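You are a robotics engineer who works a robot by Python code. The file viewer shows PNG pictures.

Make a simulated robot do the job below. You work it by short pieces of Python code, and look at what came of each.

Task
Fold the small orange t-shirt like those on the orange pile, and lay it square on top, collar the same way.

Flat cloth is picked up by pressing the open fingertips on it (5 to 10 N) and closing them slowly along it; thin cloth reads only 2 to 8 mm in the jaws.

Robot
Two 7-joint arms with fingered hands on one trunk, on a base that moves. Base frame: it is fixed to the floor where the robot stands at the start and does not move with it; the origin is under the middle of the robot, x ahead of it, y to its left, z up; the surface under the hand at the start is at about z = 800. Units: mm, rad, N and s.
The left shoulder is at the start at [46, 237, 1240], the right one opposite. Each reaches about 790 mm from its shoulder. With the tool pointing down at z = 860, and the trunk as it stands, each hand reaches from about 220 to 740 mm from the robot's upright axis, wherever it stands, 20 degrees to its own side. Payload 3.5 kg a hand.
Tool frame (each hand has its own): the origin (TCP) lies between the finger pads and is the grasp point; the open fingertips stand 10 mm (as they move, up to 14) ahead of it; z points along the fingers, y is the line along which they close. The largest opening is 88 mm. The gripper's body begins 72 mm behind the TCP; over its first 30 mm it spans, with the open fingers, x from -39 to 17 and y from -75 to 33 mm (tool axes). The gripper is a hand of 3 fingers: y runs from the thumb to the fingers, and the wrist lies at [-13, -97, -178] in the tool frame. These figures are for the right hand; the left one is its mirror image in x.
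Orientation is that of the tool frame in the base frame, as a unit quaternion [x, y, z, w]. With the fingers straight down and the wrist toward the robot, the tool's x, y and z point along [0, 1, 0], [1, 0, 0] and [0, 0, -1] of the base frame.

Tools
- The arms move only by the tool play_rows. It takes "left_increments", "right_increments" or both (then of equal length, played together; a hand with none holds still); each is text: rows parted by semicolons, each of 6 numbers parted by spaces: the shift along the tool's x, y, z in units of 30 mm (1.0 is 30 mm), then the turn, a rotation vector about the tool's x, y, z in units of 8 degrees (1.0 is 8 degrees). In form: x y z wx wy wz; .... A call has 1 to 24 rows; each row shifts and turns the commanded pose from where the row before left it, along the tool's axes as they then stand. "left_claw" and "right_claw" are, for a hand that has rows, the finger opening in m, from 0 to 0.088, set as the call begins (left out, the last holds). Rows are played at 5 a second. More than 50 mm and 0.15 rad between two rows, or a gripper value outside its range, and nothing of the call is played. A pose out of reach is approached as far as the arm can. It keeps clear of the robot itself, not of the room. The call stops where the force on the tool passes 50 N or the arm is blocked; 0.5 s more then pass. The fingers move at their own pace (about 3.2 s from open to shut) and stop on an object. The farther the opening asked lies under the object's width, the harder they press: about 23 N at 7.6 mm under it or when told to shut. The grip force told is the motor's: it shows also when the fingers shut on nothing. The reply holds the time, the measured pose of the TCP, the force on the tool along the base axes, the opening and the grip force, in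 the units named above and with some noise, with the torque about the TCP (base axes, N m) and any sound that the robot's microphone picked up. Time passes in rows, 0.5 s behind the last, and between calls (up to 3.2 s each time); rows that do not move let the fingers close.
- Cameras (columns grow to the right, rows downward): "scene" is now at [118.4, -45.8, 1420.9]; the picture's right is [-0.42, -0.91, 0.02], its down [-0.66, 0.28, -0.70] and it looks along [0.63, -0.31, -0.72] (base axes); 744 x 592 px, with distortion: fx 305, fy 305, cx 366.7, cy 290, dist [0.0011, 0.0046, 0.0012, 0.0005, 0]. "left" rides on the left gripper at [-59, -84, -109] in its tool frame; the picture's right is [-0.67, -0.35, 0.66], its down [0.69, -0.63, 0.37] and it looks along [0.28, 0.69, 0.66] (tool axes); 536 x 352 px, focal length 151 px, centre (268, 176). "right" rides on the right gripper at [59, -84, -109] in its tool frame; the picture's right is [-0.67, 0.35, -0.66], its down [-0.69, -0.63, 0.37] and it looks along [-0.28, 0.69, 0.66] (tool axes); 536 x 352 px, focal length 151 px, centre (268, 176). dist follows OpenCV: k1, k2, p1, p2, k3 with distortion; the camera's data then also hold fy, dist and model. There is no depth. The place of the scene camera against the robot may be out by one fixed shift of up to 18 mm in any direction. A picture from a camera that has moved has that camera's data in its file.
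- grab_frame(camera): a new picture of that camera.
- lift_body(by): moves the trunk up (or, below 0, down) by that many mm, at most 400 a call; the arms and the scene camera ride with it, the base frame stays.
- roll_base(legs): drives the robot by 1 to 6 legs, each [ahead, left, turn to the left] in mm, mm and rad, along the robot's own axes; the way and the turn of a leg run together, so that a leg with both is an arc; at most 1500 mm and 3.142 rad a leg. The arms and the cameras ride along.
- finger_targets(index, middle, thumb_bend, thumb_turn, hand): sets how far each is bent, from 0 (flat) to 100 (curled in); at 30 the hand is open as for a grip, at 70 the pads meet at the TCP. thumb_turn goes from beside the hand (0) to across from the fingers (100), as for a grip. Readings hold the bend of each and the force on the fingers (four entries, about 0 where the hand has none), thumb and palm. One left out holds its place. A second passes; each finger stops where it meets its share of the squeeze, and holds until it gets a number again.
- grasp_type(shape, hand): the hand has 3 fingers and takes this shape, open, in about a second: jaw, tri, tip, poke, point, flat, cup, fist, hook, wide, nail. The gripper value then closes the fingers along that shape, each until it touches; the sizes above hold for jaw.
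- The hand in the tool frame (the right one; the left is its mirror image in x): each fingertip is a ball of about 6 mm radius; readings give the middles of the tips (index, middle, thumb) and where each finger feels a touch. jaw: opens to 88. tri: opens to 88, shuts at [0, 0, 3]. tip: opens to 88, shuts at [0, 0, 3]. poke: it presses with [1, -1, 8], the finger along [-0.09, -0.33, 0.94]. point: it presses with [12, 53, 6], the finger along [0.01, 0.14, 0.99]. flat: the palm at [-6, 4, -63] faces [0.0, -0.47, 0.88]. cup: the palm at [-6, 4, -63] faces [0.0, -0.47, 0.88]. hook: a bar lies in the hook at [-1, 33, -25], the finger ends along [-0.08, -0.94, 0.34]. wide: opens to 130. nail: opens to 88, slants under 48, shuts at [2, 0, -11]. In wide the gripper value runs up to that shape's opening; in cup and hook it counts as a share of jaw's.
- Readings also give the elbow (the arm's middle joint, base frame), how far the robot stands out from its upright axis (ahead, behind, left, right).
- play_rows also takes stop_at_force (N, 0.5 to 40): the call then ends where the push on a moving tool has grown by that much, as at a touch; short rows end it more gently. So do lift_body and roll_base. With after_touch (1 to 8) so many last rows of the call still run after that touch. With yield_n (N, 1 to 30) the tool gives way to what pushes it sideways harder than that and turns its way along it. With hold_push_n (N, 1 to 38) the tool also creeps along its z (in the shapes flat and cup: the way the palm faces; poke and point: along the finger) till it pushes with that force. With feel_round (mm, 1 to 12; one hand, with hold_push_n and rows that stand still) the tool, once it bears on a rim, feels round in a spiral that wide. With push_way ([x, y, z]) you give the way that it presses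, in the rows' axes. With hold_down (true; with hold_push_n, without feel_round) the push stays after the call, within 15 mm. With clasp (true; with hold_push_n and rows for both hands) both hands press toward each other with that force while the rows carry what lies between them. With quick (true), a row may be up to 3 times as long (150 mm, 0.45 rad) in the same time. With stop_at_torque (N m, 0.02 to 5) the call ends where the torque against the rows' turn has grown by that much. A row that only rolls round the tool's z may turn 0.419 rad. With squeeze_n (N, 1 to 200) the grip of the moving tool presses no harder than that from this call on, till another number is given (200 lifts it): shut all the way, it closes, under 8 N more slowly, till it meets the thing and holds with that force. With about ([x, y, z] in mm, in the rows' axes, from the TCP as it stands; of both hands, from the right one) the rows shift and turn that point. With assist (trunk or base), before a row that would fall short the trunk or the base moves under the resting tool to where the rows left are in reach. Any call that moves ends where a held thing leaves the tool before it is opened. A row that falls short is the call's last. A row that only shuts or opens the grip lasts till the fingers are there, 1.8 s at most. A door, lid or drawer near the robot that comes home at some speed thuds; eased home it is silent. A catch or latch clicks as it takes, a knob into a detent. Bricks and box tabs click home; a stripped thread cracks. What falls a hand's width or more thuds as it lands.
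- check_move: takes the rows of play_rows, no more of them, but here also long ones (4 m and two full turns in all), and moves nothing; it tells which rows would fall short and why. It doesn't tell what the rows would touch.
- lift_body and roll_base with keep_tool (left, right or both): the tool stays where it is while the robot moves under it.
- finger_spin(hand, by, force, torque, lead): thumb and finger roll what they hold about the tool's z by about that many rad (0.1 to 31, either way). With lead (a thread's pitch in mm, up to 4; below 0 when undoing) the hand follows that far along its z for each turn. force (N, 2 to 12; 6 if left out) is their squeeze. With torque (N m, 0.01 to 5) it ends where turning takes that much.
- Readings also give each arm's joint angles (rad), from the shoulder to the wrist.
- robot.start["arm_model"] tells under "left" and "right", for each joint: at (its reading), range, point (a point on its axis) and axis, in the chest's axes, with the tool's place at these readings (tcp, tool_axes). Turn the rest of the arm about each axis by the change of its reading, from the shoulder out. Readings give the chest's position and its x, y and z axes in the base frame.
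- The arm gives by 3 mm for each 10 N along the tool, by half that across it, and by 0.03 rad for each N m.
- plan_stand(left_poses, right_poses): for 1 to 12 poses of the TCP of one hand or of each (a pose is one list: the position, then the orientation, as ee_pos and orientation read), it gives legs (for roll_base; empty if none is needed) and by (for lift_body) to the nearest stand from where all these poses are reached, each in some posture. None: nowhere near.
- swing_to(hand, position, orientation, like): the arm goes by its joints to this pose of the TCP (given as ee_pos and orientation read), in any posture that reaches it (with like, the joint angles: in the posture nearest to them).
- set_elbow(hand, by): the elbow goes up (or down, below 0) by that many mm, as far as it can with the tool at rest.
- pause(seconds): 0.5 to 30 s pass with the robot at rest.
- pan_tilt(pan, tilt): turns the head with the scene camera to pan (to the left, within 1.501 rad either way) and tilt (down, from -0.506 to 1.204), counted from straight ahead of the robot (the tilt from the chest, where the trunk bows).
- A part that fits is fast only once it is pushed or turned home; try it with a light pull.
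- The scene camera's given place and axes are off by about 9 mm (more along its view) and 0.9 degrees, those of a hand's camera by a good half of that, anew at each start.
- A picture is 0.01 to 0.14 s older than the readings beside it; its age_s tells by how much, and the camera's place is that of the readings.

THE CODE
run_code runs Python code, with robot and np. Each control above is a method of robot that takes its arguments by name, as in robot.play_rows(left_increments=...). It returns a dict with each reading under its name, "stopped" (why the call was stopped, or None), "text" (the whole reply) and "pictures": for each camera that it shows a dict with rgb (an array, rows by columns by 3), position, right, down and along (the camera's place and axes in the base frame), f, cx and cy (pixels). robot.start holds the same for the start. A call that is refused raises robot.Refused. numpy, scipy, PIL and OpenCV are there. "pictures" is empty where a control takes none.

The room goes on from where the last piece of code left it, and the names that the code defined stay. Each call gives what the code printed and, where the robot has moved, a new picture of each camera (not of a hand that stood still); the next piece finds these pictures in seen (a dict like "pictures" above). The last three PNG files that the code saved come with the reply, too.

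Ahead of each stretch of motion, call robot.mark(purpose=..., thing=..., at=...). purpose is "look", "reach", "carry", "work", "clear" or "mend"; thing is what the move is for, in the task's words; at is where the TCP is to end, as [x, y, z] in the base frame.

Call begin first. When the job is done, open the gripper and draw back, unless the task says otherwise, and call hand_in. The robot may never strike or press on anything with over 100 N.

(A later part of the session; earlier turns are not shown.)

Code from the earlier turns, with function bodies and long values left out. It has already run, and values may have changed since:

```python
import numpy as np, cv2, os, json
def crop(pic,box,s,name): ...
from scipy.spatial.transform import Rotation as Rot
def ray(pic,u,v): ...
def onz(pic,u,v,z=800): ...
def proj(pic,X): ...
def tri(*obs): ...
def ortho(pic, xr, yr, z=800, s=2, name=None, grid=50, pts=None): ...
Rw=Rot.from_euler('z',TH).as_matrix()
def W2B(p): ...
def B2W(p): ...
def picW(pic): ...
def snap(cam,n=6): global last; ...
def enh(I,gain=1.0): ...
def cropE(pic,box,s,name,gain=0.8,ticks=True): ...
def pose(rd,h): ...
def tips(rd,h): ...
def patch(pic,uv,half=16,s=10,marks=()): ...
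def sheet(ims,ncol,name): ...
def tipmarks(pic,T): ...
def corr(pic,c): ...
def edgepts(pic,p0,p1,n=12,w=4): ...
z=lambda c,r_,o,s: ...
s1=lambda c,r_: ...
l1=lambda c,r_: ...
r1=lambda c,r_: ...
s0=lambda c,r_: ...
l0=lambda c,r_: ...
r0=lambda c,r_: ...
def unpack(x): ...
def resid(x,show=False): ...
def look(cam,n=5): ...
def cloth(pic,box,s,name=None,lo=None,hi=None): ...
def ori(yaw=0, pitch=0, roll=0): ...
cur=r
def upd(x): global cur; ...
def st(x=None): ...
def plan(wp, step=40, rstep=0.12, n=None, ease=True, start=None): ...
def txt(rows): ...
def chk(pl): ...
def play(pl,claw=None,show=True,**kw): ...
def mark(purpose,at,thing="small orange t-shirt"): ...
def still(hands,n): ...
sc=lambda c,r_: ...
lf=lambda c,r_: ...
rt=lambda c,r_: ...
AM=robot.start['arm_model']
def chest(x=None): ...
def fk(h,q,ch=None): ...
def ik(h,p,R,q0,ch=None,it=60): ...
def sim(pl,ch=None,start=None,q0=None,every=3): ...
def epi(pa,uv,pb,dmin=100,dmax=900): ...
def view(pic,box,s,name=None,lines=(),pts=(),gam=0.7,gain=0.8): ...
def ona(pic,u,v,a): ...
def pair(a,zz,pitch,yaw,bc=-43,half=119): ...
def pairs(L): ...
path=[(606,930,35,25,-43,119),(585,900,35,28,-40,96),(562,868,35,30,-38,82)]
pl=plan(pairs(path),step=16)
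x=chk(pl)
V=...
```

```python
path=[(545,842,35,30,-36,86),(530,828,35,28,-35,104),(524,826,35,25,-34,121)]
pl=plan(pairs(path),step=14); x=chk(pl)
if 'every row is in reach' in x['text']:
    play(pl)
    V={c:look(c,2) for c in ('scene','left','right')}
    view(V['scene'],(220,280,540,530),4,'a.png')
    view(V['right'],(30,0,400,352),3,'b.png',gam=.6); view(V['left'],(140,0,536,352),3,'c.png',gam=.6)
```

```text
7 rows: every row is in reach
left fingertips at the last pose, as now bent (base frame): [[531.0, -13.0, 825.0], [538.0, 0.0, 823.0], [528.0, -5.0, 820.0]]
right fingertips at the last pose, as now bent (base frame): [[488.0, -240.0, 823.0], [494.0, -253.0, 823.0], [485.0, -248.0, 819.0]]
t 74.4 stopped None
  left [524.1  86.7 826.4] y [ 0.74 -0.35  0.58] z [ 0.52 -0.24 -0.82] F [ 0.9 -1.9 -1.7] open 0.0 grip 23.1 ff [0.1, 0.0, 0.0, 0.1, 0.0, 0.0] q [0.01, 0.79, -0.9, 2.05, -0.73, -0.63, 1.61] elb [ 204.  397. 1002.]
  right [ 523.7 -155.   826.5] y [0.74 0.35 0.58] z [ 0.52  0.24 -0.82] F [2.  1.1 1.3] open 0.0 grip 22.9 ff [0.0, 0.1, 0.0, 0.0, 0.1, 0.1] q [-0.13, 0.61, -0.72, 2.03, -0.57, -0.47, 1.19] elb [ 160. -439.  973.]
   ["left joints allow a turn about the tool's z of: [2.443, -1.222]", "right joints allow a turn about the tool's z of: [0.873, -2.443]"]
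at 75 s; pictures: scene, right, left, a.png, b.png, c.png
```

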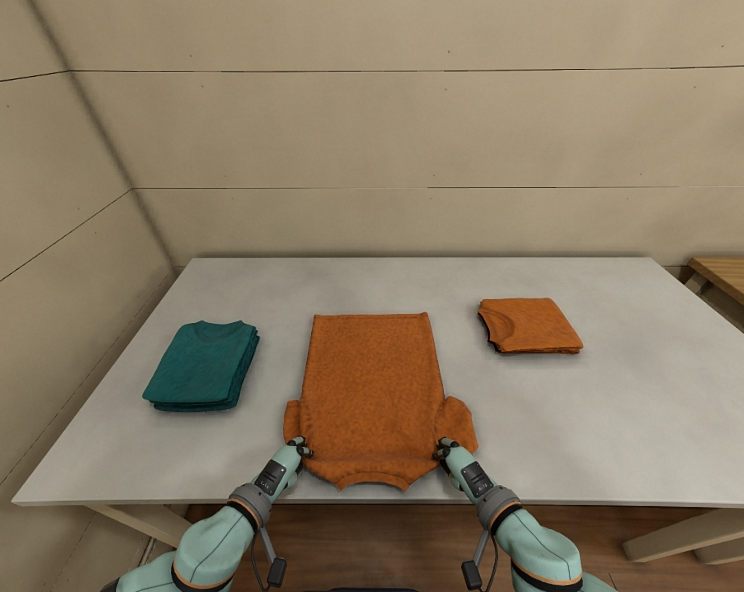

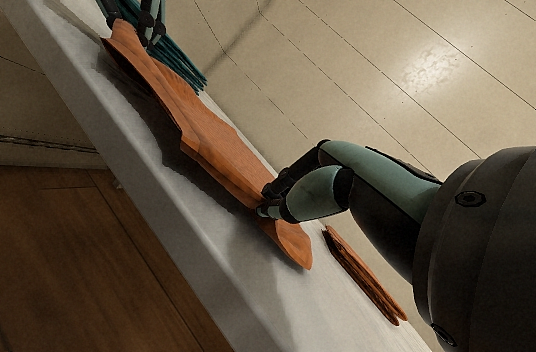

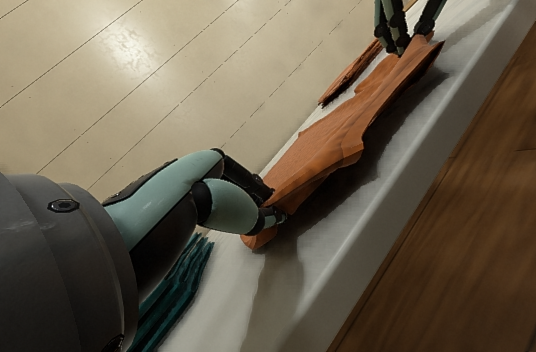

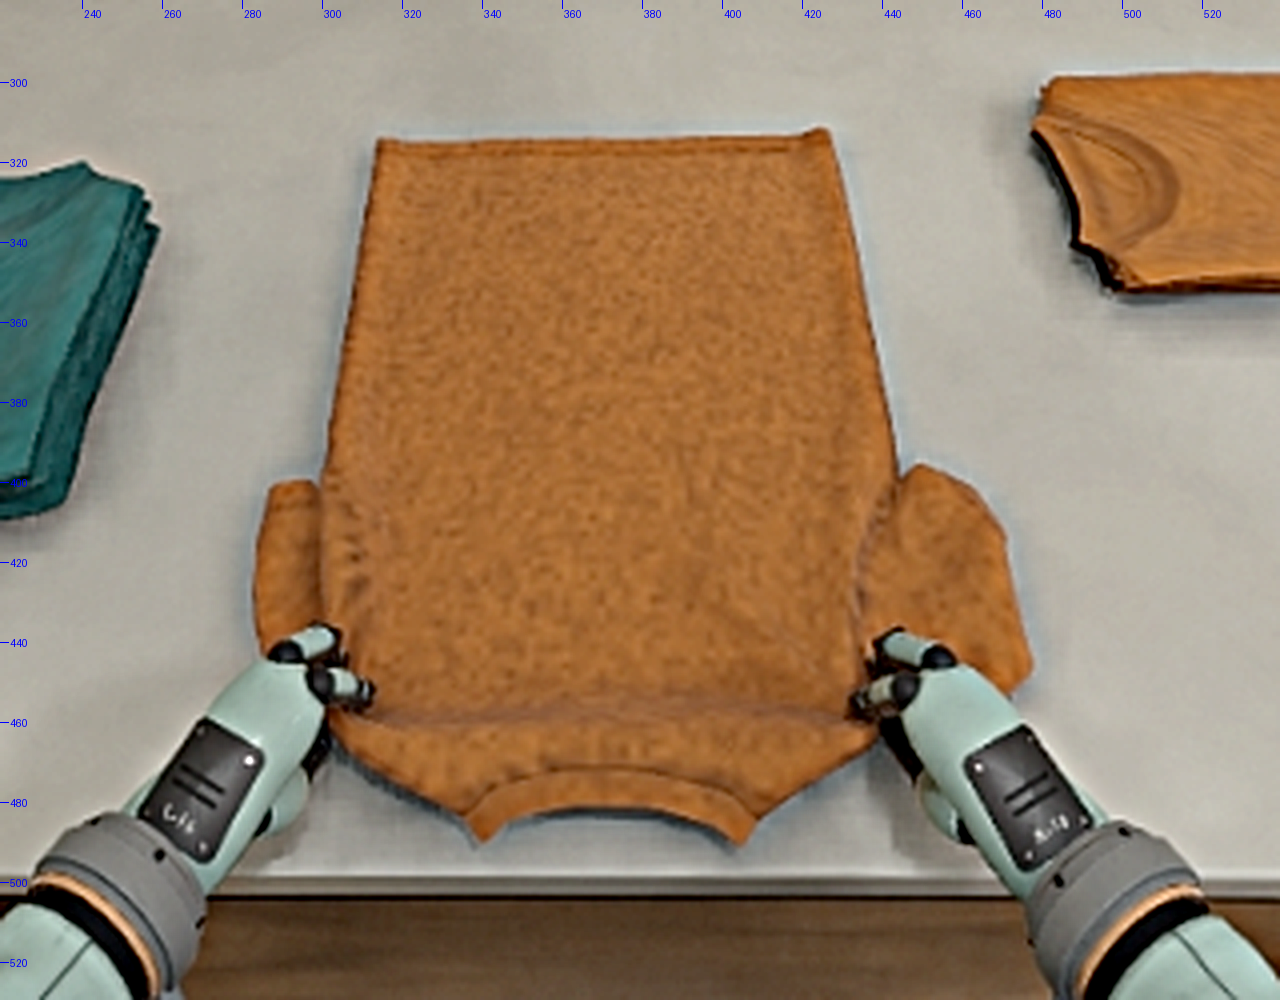

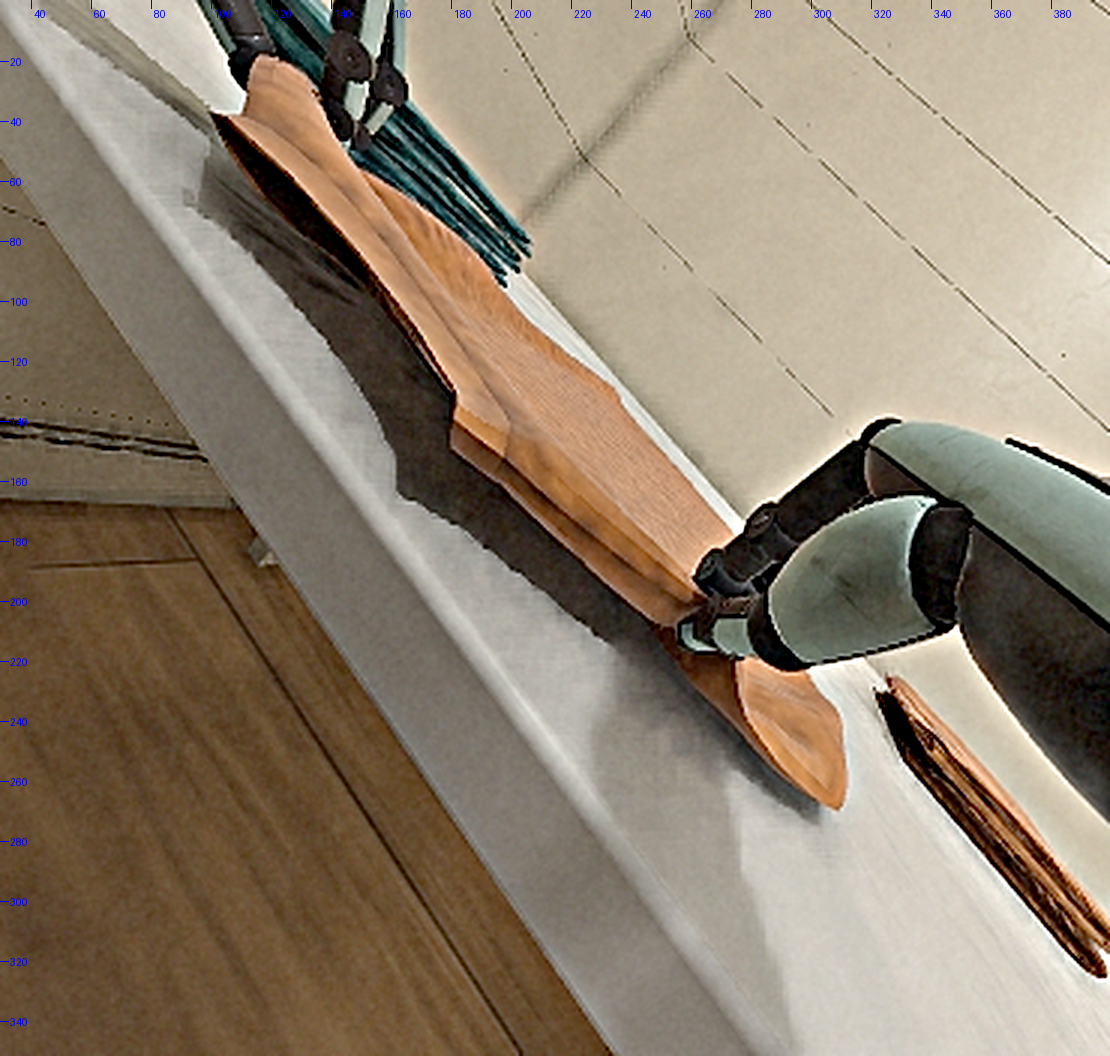

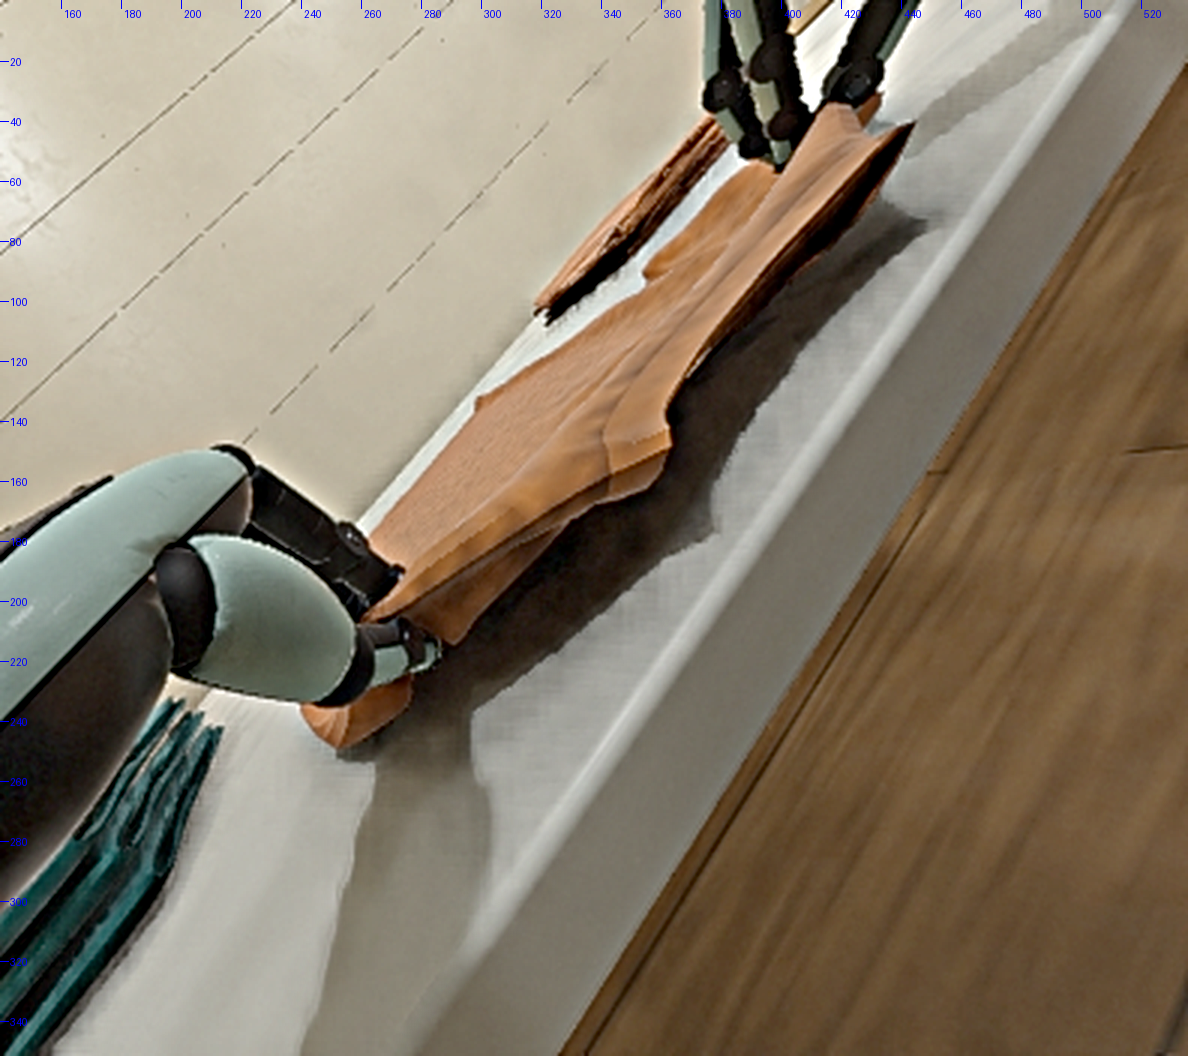

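```python
wp={'left':[([497,102,830],ori(-25,33)),([510,140,880],ori(-40,20)),([570,185,930],ori(-60,5))],
    'right':[([497,-170,830],ori(25,33)),([510,-215,880],ori(40,20)),([570,-275,930],ori(60,5))]}
pl=plan(wp,step=28); pl={h:np.vstack([np.zeros((5,6)),v]) for h,v in pl.items()}
x=chk(pl)
if 'every row is in reach' in x['text']:
    mark('clear',[570,-275,930])
    play(pl,claw={'left':28,'right':28})
    upd(robot.pan_tilt(pan=0.0,tilt=0.95))
    V={c:look(c,4) for c in ('scene','left','right')}
    enh(ortho(V['scene'],(430,960),(-340,260),803,2,None,50),.6).save('a.png')
    enh(ortho(V['left'],(430,760),(-40,260),803,3,None,50),.6).save('b.png')
    enh(ortho(V['right'],(430,760),(-340,-40),803,3,None,50),.6).save('c.png')
```

```text
14 rows: every row is in reach
left fingertips at the last pose, as now bent (base frame): [[590.0, 77.0, 927.0], [603.0, 85.0, 927.0], [592.0, 88.0, 926.0]]
right fingertips at the last pose, as now bent (base frame): [[508.0, -368.0, 926.0], [520.0, -376.0, 925.0], [509.0, -378.0, 926.0]]
t 79.5 stopped None
  left [571.  184.9 929.6] y [ 0.5  -0.86  0.09] z [ 0.04 -0.08 -1.  ] F [-0.2  1.2  0.1] open 29.2 grip 0.0 ff [0.1, 0.0, 0.0, 0.0, 0.0, 0.0] q [1.74, 1.31, -2.34, 2.05, 0.7, 0.07, 0.71] elb [ 401.  423. 1323.]
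  right [ 570.5 -274.3  928.5] y [0.5  0.86 0.09] z [ 0.05  0.08 -1.  ] F [0.8 0.3 0.8] open 28.9 grip 0.1 ff [0.1, 0.0, 0.0, 0.1, 0.0, 0.1] q [1.8, 1.28, -2.44, 2.04, 1.07, 0.15, 0.31] elb [ 405. -498. 1332.]
   ["left joints allow a turn about the tool's z of: [4.712, -1.745]", "right joints allow a turn about the tool's z of: [0.0, 0.0]"]
at 81 s; pictures: scene, right, left, a.png, b.png, c.png
```

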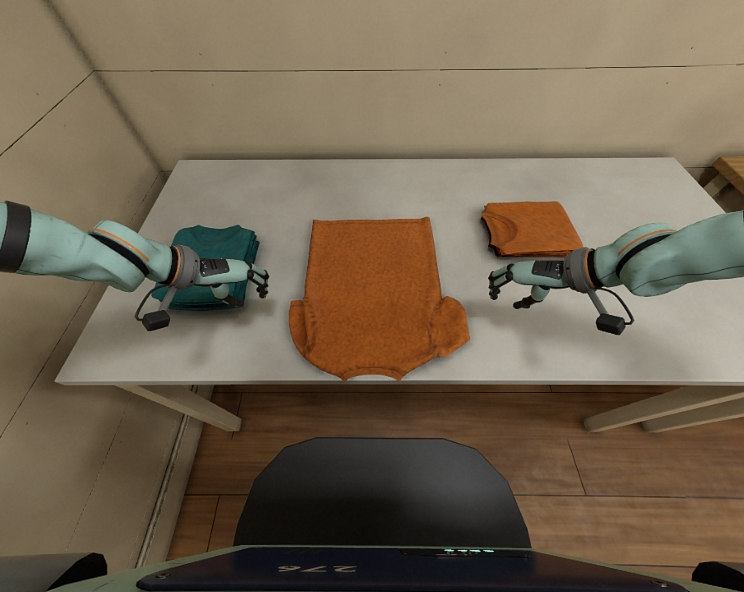

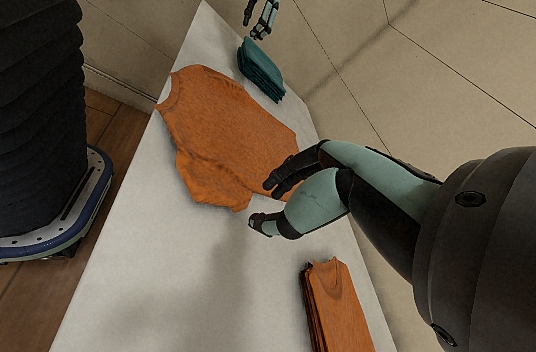

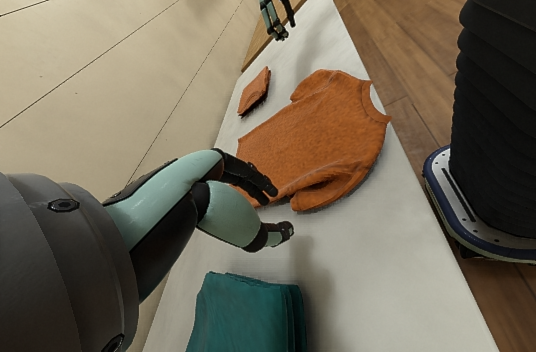

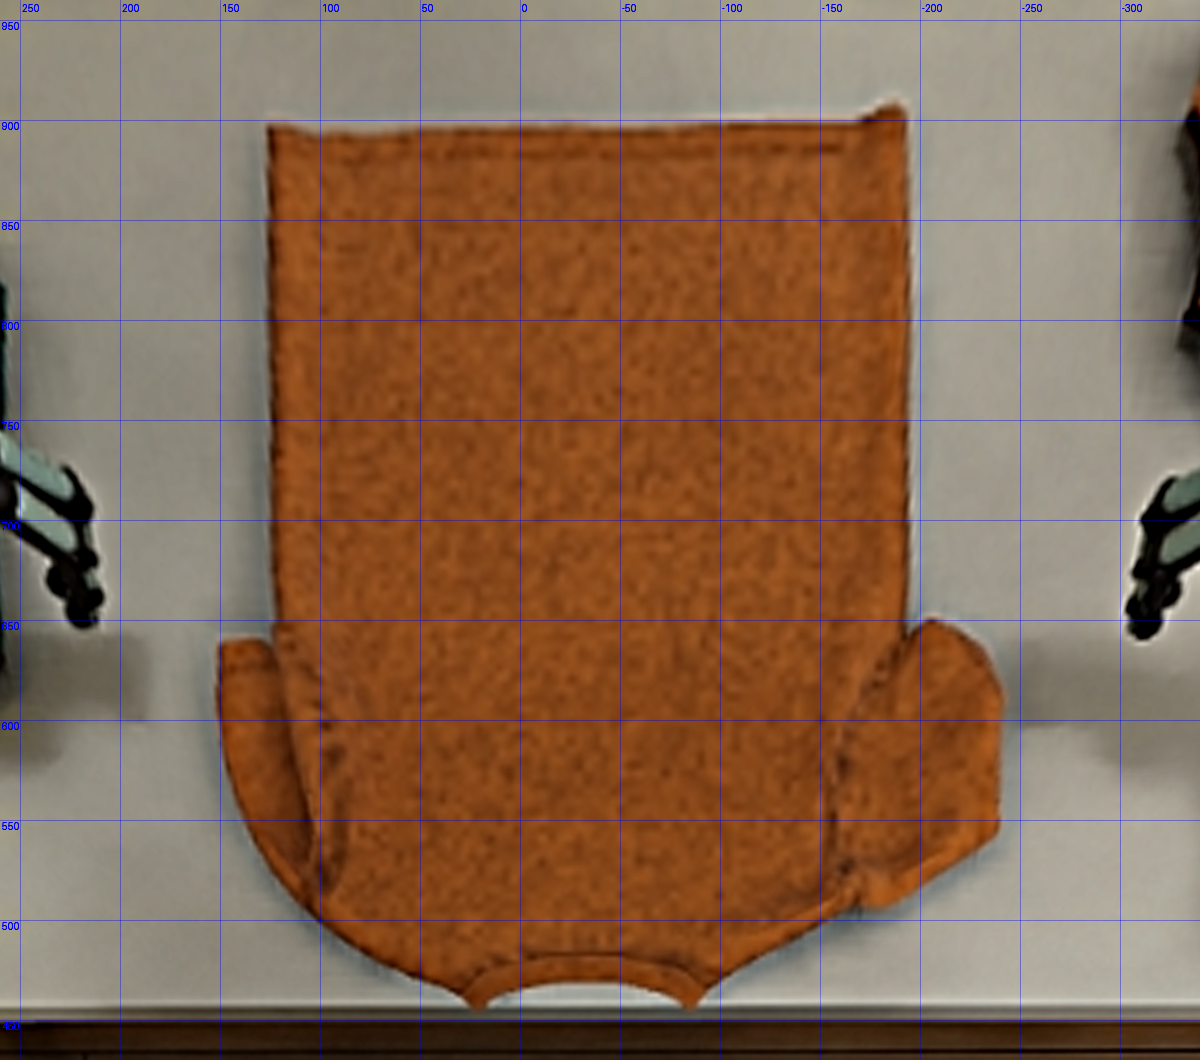

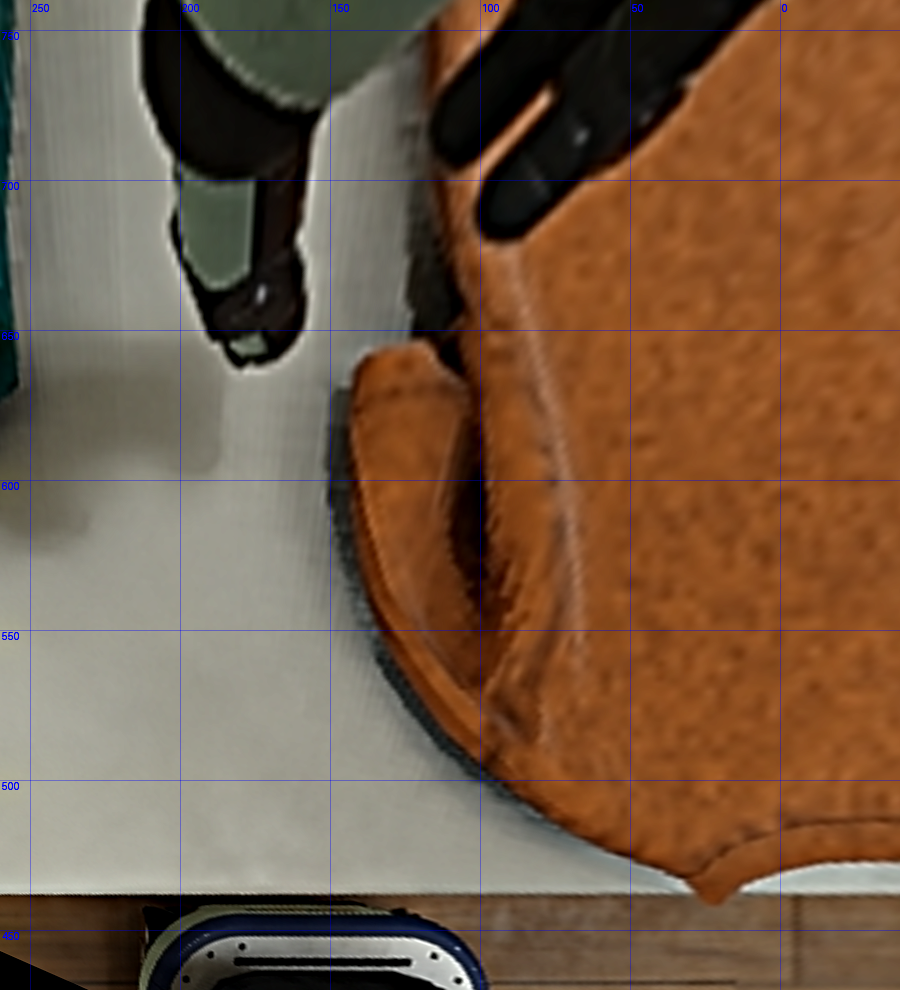

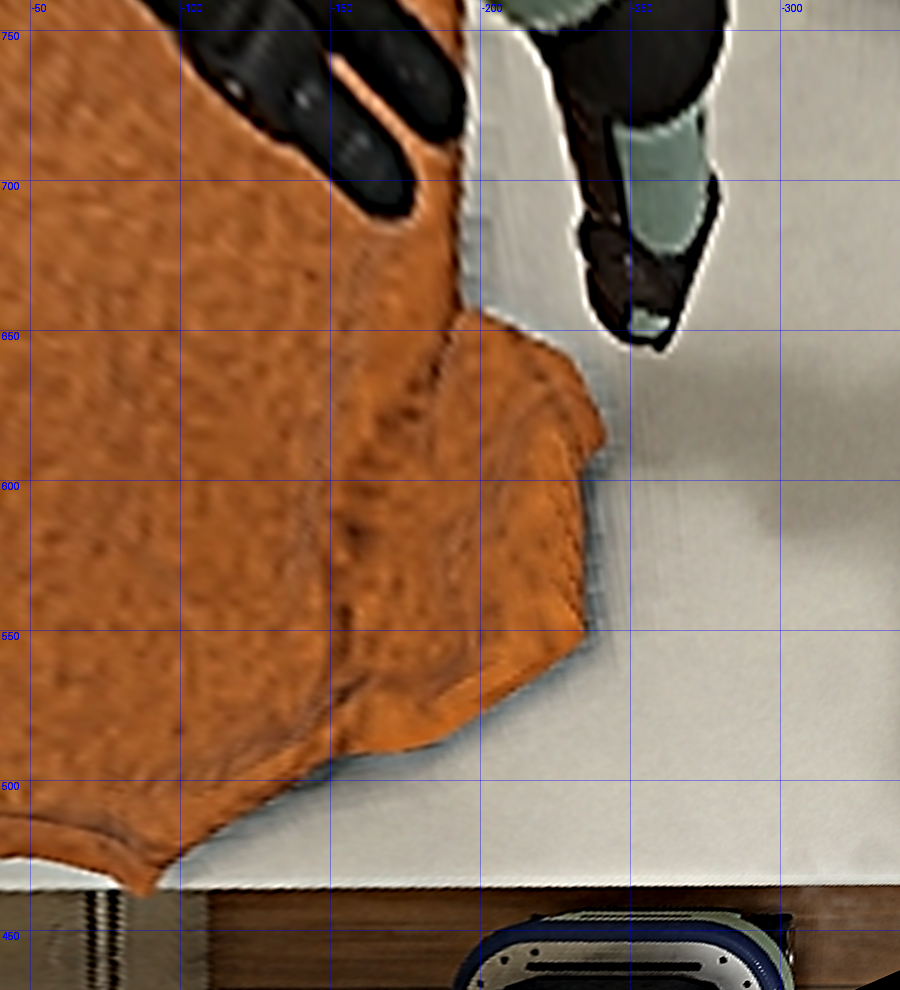

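```python
print(B2W([*cur['robot x, y, heading'][:2],0]), cur['stands out'])
for c,L in (('right',[(78,5),(83,40),(86,100),(87,150),(87,175)]),('left',[(467,5),(459,40),(455,80),(451,130),(450,165)])):
    for uv in L:
        o,d=ray(V[c],*uv)
        print(c,uv,[ (o+d*(b-o[1])/d[1]).round().tolist() for b in ((-130,-34,60))])
def ps(p,R): return [float(v) for v in W2B(p)]+[float(v) for v in Rot.from_matrix(Rw@R).as_quat()]
x=robot.plan_stand(left_poses=[ps([575,-245,805],ori(-80)),ps([580,20,820],ori(-80,-20))],right_poses=[ps([880,-185,805],ori(50)),ps([880,-60,815],ori(50,-10))]); print(x['text'])
x=robot.plan_stand(right_poses=[ps([625,140,805],ori(80)),ps([580,170,850],ori(80)),ps([580,-90,820],ori(80,-20))],left_poses=[ps([880,115,805],ori(-50)),ps([880,-10,815],ori(-50,-10))]); print(x['text'])
view(V['left'],(270,120,400,230),8,'a.png',gam=.7); view(V['right'],(160,130,270,225),9,'b.png',gam=.7)
```

```text
[169.84204169 -34.7731344    0.        ] [440.0, 260.0, 540.0, 530.0]
right (78, 5) [[401.0, -130.0, 906.0], [365.0, -34.0, 848.0], [329.0, 60.0, 790.0]]
right (83, 40) [[403.0, -130.0, 878.0], [367.0, -34.0, 806.0], [332.0, 60.0, 735.0]]
right (86, 100) [[403.0, -130.0, 802.0], [368.0, -34.0, 692.0], [333.0, 60.0, 584.0]]
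right (87, 150) [[402.0, -130.0, 684.0], [365.0, -34.0, 516.0], [329.0, 60.0, 351.0]]
right (87, 175) [[399.0, -130.0, 584.0], [362.0, -34.0, 366.0], [325.0, 60.0, 154.0]]
left (467, 5) [[326.0, -130.0, 797.0], [367.0, -34.0, 860.0], [407.0, 60.0, 921.0]]
left (459, 40) [[332.0, -130.0, 747.0], [371.0, -34.0, 823.0], [409.0, 60.0, 897.0]]
left (455, 80) [[332.0, -130.0, 661.0], [371.0, -34.0, 760.0], [410.0, 60.0, 856.0]]
left (451, 130) [[332.0, -130.0, 487.0], [371.0, -34.0, 632.0], [409.0, 60.0, 774.0]]
left (450, 165) [[327.0, -130.0, 272.0], [367.0, -34.0, 474.0], [407.0, 60.0, 672.0]]
legs: [[150.0, 75.0, 0.0]]
by: -100.0
legs: [[150.0, -75.0, 0.0]]
by: -100.0
at 81 s; pictures: scene, a.png, b.png
```

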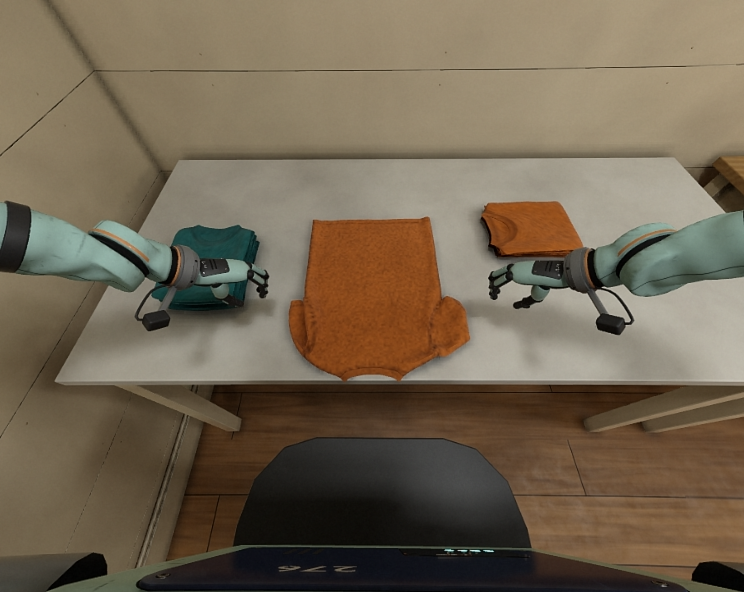

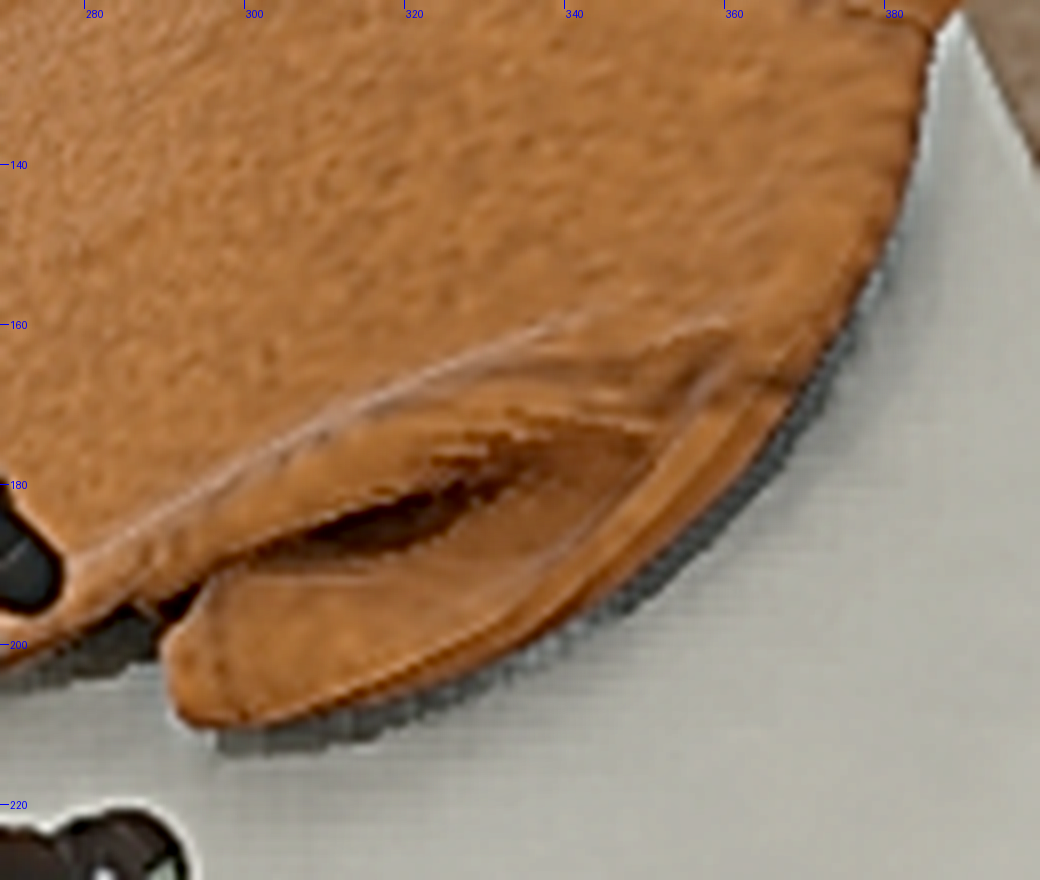

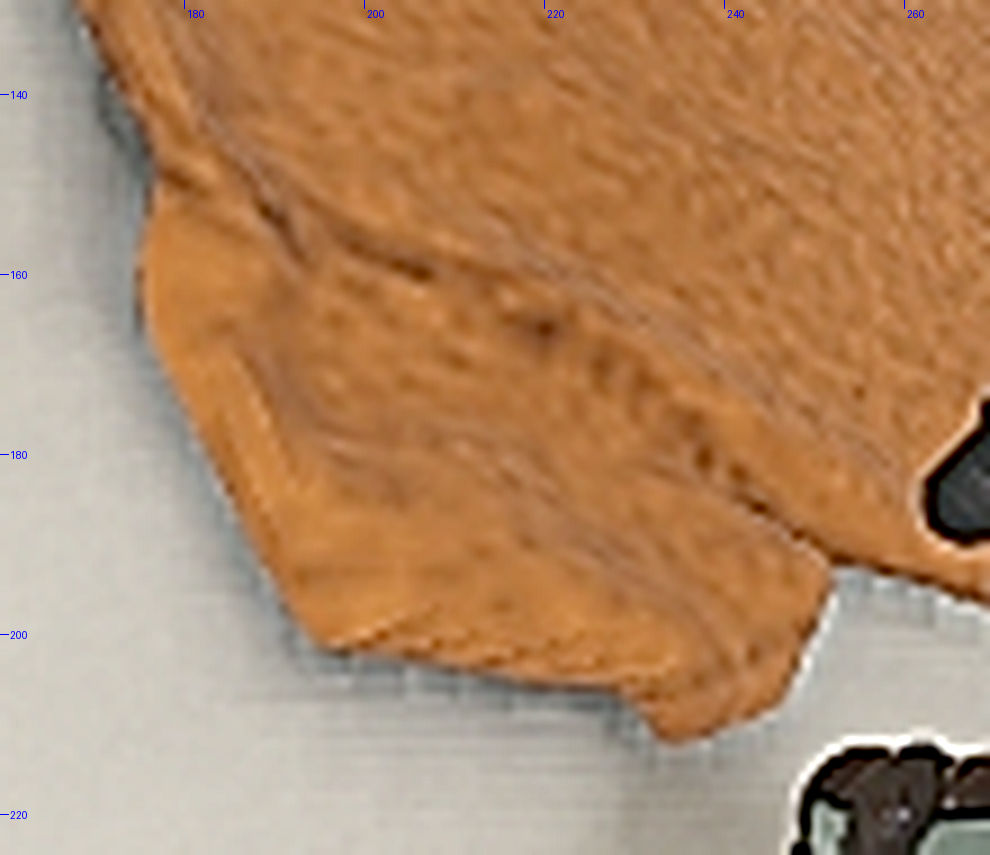

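```python
c0,Rc0=chest()
def swivel_family(h,p,R,ch,seeds=40):
    rng=np.random.default_rng(0); lo,hi=np.array(AM[h]['range']).T; out=[]
    for k in range(seeds):
        q0=np.array([0.8,0.7,-0.7,1.5,1.0,-1.2,1.2])+rng.normal(0,.6,7); q,ep,er=ik(h,p,R,np.clip(q0,lo,hi),ch,80)
        if ep<1 and er<.01: out.append((min((q-lo).min(),(hi-q).min()),q,fk(h,q,ch)[2]))
    out.sort(key=lambda o:-o[0]); return out
for dz in (-100,-150):
    ch=(c0+np.array([60,0,dz]),Rc0); print('dz',dz)
    for h,p,R in [('right',[868,-188,805],ori(70)),('right',[868,-188,805],ori(45)),('right',[868,-60,815],ori(70)),('left',[578,-228,805],ori(-90)),('left',[578,-120,905],ori(-90)),('left',[578,-20,815],ori(-90,-20))]:
        f=swivel_family(h,p,R,ch,8)
        print(h,p,len(f),*( [f[0][1].round(2),'elb',f[0][2][3].round(),'wr',f[0][2][5].round()] if f else []))
```

```text
dz -100
right [868, -188, 805] 0
right [868, -188, 805] 8 [ 1.2   0.61 -1.18  0.88  1.87 -0.86 -0.22] elb [ 550. -369. 1052.] wr [ 808. -265.  983.]
right [868, -60, 815] 0
left [578, -228, 805] 8 [ 1.29  0.16 -1.4   1.44  1.48 -0.92  0.2 ] elb [ 555.  150. 1032.] wr [ 591. -131.  983.]
left [578, -120, 905] 8 [ 1.16  0.48 -1.05  1.9   1.64 -1.36  0.34] elb [ 552.  256. 1029.] wr [ 591.  -23. 1083.]
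left [578, -20, 815] 8 [ 0.67  0.28 -0.72  1.89  1.62 -2.24  0.4 ] elb [460. 239. 901.] wr [ 591.   10. 1015.]
dz -150
right [868, -188, 805] 8 [ 1.55  0.51 -2.04  0.55 -0.48  1.09  1.48] elb [ 576. -316. 1074.] wr [ 847. -283.  983.]
right [868, -188, 805] 8 [ 1.25  0.68 -1.14  0.99  1.84 -0.96 -0.09] elb [ 550. -385. 1025.] wr [ 808. -266.  983.]
right [868, -60, 815] 8 [ 1.55  0.15 -1.97  0.2  -0.62  1.17  1.63] elb [ 569. -213. 1044.] wr [ 846. -156.  993.]
left [578, -228, 805] 8 [ 1.35  0.19 -1.32  1.52  1.54 -1.03  0.28] elb [ 564.  154. 1003.] wr [ 591. -131.  983.]
left [578, -120, 905] 8 [ 1.08  0.35 -0.78  1.92  1.75 -1.74  0.46] elb [543. 228. 951.] wr [ 591.  -23. 1083.]
left [578, -20, 815] 8 [ 0.89  0.43 -0.83  1.96  1.8  -2.11  0.53] elb [511. 266. 911.] wr [ 591.   10. 1015.]
at 81 s; pictures: none, as the robot has not moved
```

```python
ch=(c0+np.array([65,0,-120]),Rc0)
for h,p,R in [('right',[862,-188,805],ori(75,0,-18)),('right',[862,-125,870],ori(75,-10,-22)),('right',[862,-60,815],ori(75,-20,-28)),('left',[578,-228,805],ori(-90)),('left',[578,-20,815],ori(-90,20))]:
    f=swivel_family(h,p,R,ch,8)
    print(h,p,len(f),*( [f[0][1].round(2),'elb',f[0][2][3].round(),'wr',f[0][2][5].round()] if f else []))
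wp={'left':[([545,20,985],ori(-75,3)),([513,-222,985],ori(-90,0))],'right':[([690,-245,975],ori(68,2,-9)),([797,-192,985],ori(75,0,-18))]}
pl=plan(wp,step=40); x=chk(pl); sim(pl)
```

```text
right [862, -188, 805] 8 [ 0.96  0.53 -0.61  1.06  1.58 -1.2  -0.73] elb [ 527. -373.  975.] wr [ 795. -270.  978.]
right [862, -125, 870] 7 [ 1.41  0.63 -1.3   1.15  1.74 -1.01 -0.39] elb [ 572. -356. 1090.] wr [ 792. -175. 1054.]
right [862, -60, 815] 8 [ 1.42  0.32 -1.38  0.9   1.52 -1.04 -0.3 ] elb [ 578. -267. 1064.] wr [ 783.  -75. 1001.]
left [578, -228, 805] 8 [ 1.31  0.17 -1.36  1.49  1.49 -0.98  0.26] elb [ 563.  153. 1018.] wr [ 590. -131.  983.]
left [578, -20, 815] 8 [ 0.26  0.17 -0.27  1.99  1.71 -1.88 -0.28] elb [355. 237. 823.] wr [591. 132. 949.]
12 rows: every row is in reach
left fingertips at the last pose, as now bent (base frame): [[456.0, -328.0, 981.0], [470.0, -330.0, 981.0], [468.0, -288.0, 983.0]]
right fingertips at the last pose, as now bent (base frame): [[755.0, -311.0, 981.0], [767.0, -316.0, 985.0], [741.0, -350.0, 984.0]]
left 0 [568. 167. 938.] q [ 1.77  1.28 -2.34  2.07  0.72  0.04  0.73] margin 0.23 elb [ 410.  415. 1327.] wr [ 527.  271. 1107.] 
left 3 [551.  60. 980.] q [ 1.93  1.04 -2.26  2.16  0.84 -0.09  0.85] margin 0.31 elb [ 453.  351. 1359.] wr [ 529.  166. 1152.] 
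left 6 [535. -50. 985.] q [ 1.97  0.71 -2.12  2.05  0.94 -0.16  0.95] margin 0.45 elb [ 494.  256. 1361.] wr [ 528.   54. 1159.] 
left 9 [ 520. -164.  985.] q [ 2.17  0.27 -2.17  1.78  1.08  0.04  0.98] margin 0.40 elb [ 481.  115. 1382.] wr [ 526.  -64. 1162.] 
left 11 [ 513. -222.  985.] q [ 2.32  0.   -2.28  1.58  1.07  0.29  1.09] margin 0.29 elb [ 440.   33. 1387.] wr [ 526. -125. 1163.] 
right 0 [ 585. -271.  935.] q [ 1.87  1.21 -2.51  1.99  1.04  0.21  0.36] margin 0.06 elb [ 419. -479. 1343.] wr [ 539. -374. 1104.] 
right 3 [ 665. -253.  969.] q [ 1.99  0.99 -2.56  1.75  0.68  0.32  0.77] margin 0.01 elb [ 455. -421. 1369.] wr [ 615. -346. 1142.] 
right 6 [ 727. -231.  980.] q [ 1.98  0.81 -2.57  1.51  0.58  0.43  0.86] margin 0.00 elb [ 481. -374. 1362.] wr [ 671. -318. 1154.] 
right 9 [ 778. -206.  984.] q [ 1.94  0.66 -2.57  1.27  0.51  0.52  0.92] margin 0.00 elb [ 499. -336. 1343.] wr [ 714. -290. 1158.] 
right 11 [ 797. -192.  985.] q [ 1.92  0.59 -2.57  1.16  0.48  0.55  0.94] margin 0.00 elb [ 506. -319. 1332.] wr [ 730. -274. 1158.]
at 81 s; pictures: scene
```

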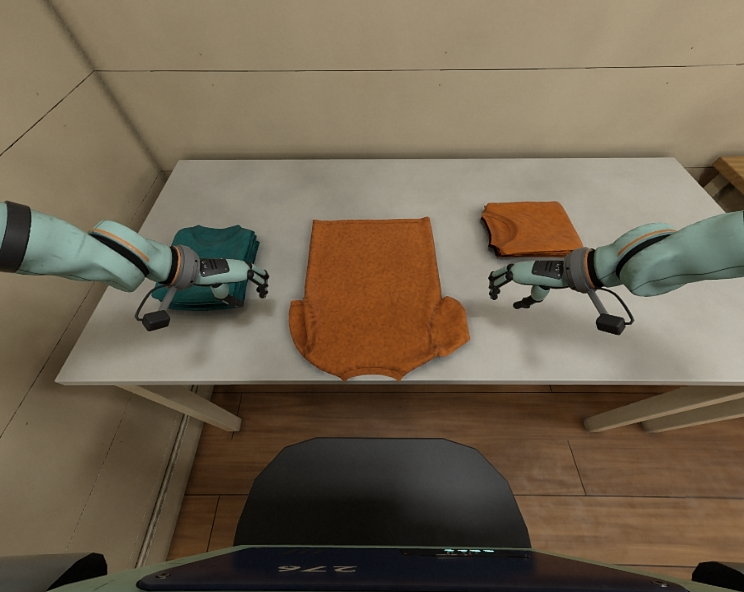

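```python
tg={'left':([513,-222,985],ori(-90,0),[1.3,0.2,-1.3,1.55,1.5,-1.0,0.26]),'right':([797,-192,985],ori(75,0,-18),[1.2,0.6,-1.0,1.1,1.7,-1.1,-0.5])}
QT={}
for h,(p,R,q0) in tg.items():
    q,ep,er=ik(h,p,R,q0); QT[h]=q; print(h,q.round(2),ep,er)
    qa=np.array(cur[h+'_joint angles'])
    for t in np.linspace(0,1,7):
        pp,RR,pts,_=fk(h,qa+(q-qa)*t); print('  ',pp.round(),'z',RR[:,2].round(2),'y',RR[:,1].round(2),'elb',pts[3].round(),'wr',pts[5].round())
```

```text
left [ 1.39  0.23 -1.28  1.59  1.58 -1.09  0.34] 0.013183494843432427 6.999483531479286e-05
   [569. 186. 931.] z [ 0.04 -0.08 -1.  ] y [ 0.5  -0.86  0.09] elb [ 402.  424. 1322.] wr [ 524.  290. 1100.]
   [608. 131. 926.] z [ 0.12  0.01 -0.99] y [ 0.42 -0.91  0.04] elb [ 444.  388. 1306.] wr [ 558.  223. 1100.]
   [628.  61. 926.] z [ 0.17  0.05 -0.98] y [ 0.34 -0.94  0.01] elb [ 477.  348. 1283.] wr [ 576.  147. 1102.]
   [627. -16. 930.] z [ 0.19  0.06 -0.98] y [ 0.27 -0.96 -0.01] elb [ 501.  303. 1256.] wr [ 578.   69. 1107.]
   [604. -93. 940.] z [ 0.17  0.05 -0.98] y [ 0.2  -0.98 -0.02] elb [ 514.  256. 1226.] wr [ 567.   -5. 1119.]
   [ 565. -163.  958.] z [ 0.1   0.03 -0.99] y [ 0.11 -0.99 -0.02] elb [ 517.  209. 1196.] wr [ 548.  -71. 1138.]
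   [ 513. -222.  985.] z [ 0. -0. -1.] y [ 0. -1.  0.] elb [ 509.  162. 1169.] wr [ 526. -125. 1163.]
right [ 1.14  0.73 -0.91  1.17  1.81 -1.1  -0.63] 0.13280878279846742 0.0002172952587775618
   [ 569. -273.  931.] z [ 0.05  0.08 -1.  ] y [0.5  0.86 0.09] elb [ 405. -496. 1332.] wr [ 523. -377. 1099.]
   [ 642. -255.  935.] z [ 0.22 -0.05 -0.97] y [0.41 0.91 0.05] elb [ 430. -481. 1311.] wr [ 575. -339. 1107.]
   [ 702. -229.  950.] z [ 0.34 -0.13 -0.93] y [0.35 0.93 0.  ] elb [ 450. -465. 1286.] wr [ 618. -301. 1120.]
   [ 748. -205.  969.] z [ 0.41 -0.17 -0.9 ] y [ 0.33  0.94 -0.03] elb [ 465. -449. 1257.] wr [ 654. -269. 1137.]
   [ 778. -190.  984.] z [ 0.42 -0.19 -0.89] y [ 0.32  0.95 -0.05] elb [ 474. -434. 1225.] wr [ 684. -252. 1153.]
   [ 794. -186.  991.] z [ 0.37 -0.16 -0.91] y [ 0.3   0.95 -0.04] elb [ 478. -420. 1193.] wr [ 710. -254. 1163.]
   [ 797. -192.  985.] z [ 0.3  -0.08 -0.95] y [0.26 0.97 0.  ] elb [ 476. -407. 1159.] wr [ 730. -274. 1158.]
at 81 s; pictures: none, as the robot has not moved
```

```python
def swing(h,p,R,q):
    x=ps(p,R); return upd(robot.swing_to(hand=h,position=x[:3],orientation=x[3:],like=[float(v) for v in q]))
mark('reach',[862,-188,805]); swing('right',*tg['right'][:2],QT['right'])
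mark('reach',[578,-228,805]); swing('left',*tg['left'][:2],QT['left']); st()
upd(robot.lift_body(by=-115)); st(); print(chest(),cur['stands out'])
```

```text
t 85.7 stopped None
  left [ 512.9 -222.1  985.2] y [-0. -1. -0.] z [ 0.  0. -1.] F [ 0.5 -1.  -0.8] open 29.2 grip 0.1 ff [0.0, 0.0, 0.0, 0.0, 0.1, 0.0] q [1.4, 0.24, -1.29, 1.62, 1.58, -1.09, 0.36] elb [ 510.  163. 1172.]
  right [ 797.8 -192.3  983.6] y [0.26 0.97 0.  ] z [ 0.3  -0.08 -0.95] F [0.6 0.8 1.4] open 28.9 grip 0.0 ff [0.1, 0.0, 0.1, 0.1, 0.0, 0.0] q [1.13, 0.73, -0.88, 1.19, 1.79, -1.12, -0.6] elb [ 474. -410. 1155.]
t 87.7 stopped None
  left [ 511.9 -221.6  871.3] y [-0. -1. -0.] z [ 0.  0. -1.] F [0.7 0.1 0.8] open 29.2 grip 0.0 ff [0.0, 0.0, 0.0, 0.0, 0.0, 0.0] q [1.56, 0.29, -1.32, 1.76, 1.5, -1.09, 0.55] elb [ 551.  162. 1061.]
  right [ 796.8 -192.2  871.3] y [0.26 0.97 0.  ] z [ 0.3  -0.08 -0.95] F [ 1.6 -0.2  1.1] open 28.9 grip 0.0 ff [0.1, 0.1, 0.0, 0.1, 0.1, 0.0] q [1.11, 0.81, -0.72, 1.44, 1.68, -1.23, -0.42] elb [ 491. -434. 1011.]
(array([ 197.64468675,  -42.47137625, 1112.8       ]), array([[ 0.98270494,  0.00234872,  0.18519761],
       [-0.00211132,  1.00002064, -0.00152849],
       [-0.1852    ,  0.0011    ,  0.9827    ]])) [650.0, 260.0, 300.0, 470.0]
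at 88 s; pictures: scene, right, left
```

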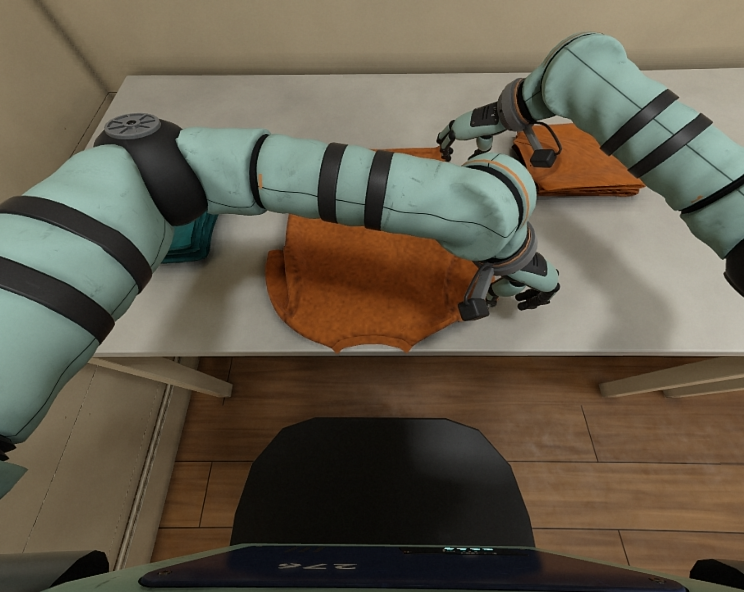

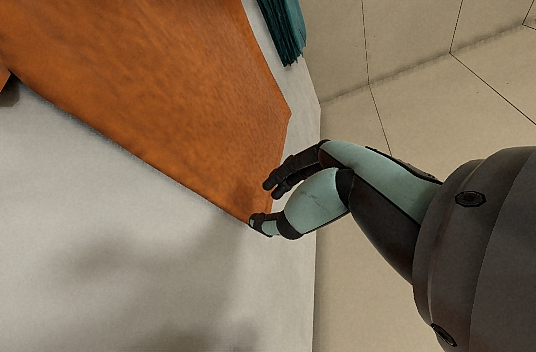

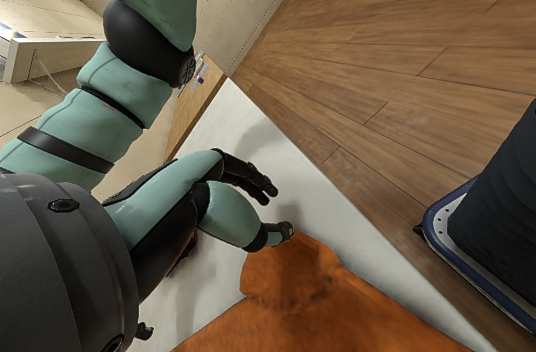

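```python
V={c:look(c,1) for c in ('scene',)}
print(onz(V['scene'],372,417,800),V['scene']['position'])
upd(robot.roll_base(legs=[[35,0,0]])); st(); print(B2W([*cur['robot x, y, heading'][:2],0]))
V={c:look(c,3) for c in ('scene','left','right')}
enh(ortho(V['left'],(480,700),(-300,-100),806,4,None,20),.6).save('a.png')
enh(ortho(V['right'],(720,940),(-260,-60),804,4,None,20),.6).save('b.png')
```

```text
[364.85807122 -32.44842352 800.        ] [ 339.97661036  -29.11626562 1264.87677644]
t 89.2 stopped None
  left [ 549.2 -221.9  869.8] y [-0. -1. -0.] z [-0.  0. -1.] F [ 0.6 -1.   1.7] open 29.2 grip 0.1 ff [0.1, 0.0, 0.0, 0.1, 0.1, 0.1] q [1.56, 0.29, -1.32, 1.76, 1.5, -1.09, 0.55] elb [ 587.  161. 1060.]
  right [ 833.8 -192.3  868.8] y [0.26 0.97 0.  ] z [ 0.3  -0.08 -0.95] F [ 1.5 -0.3  1.6] open 28.9 grip 0.1 ff [0.1, 0.1, 0.0, 0.0, 0.1, 0.0] q [1.11, 0.81, -0.72, 1.44, 1.68, -1.23, -0.42] elb [ 526. -434. 1010.]
[205.971193   -37.92502677   0.        ]
at 89 s; pictures: scene, right, left, a.png, b.png
```

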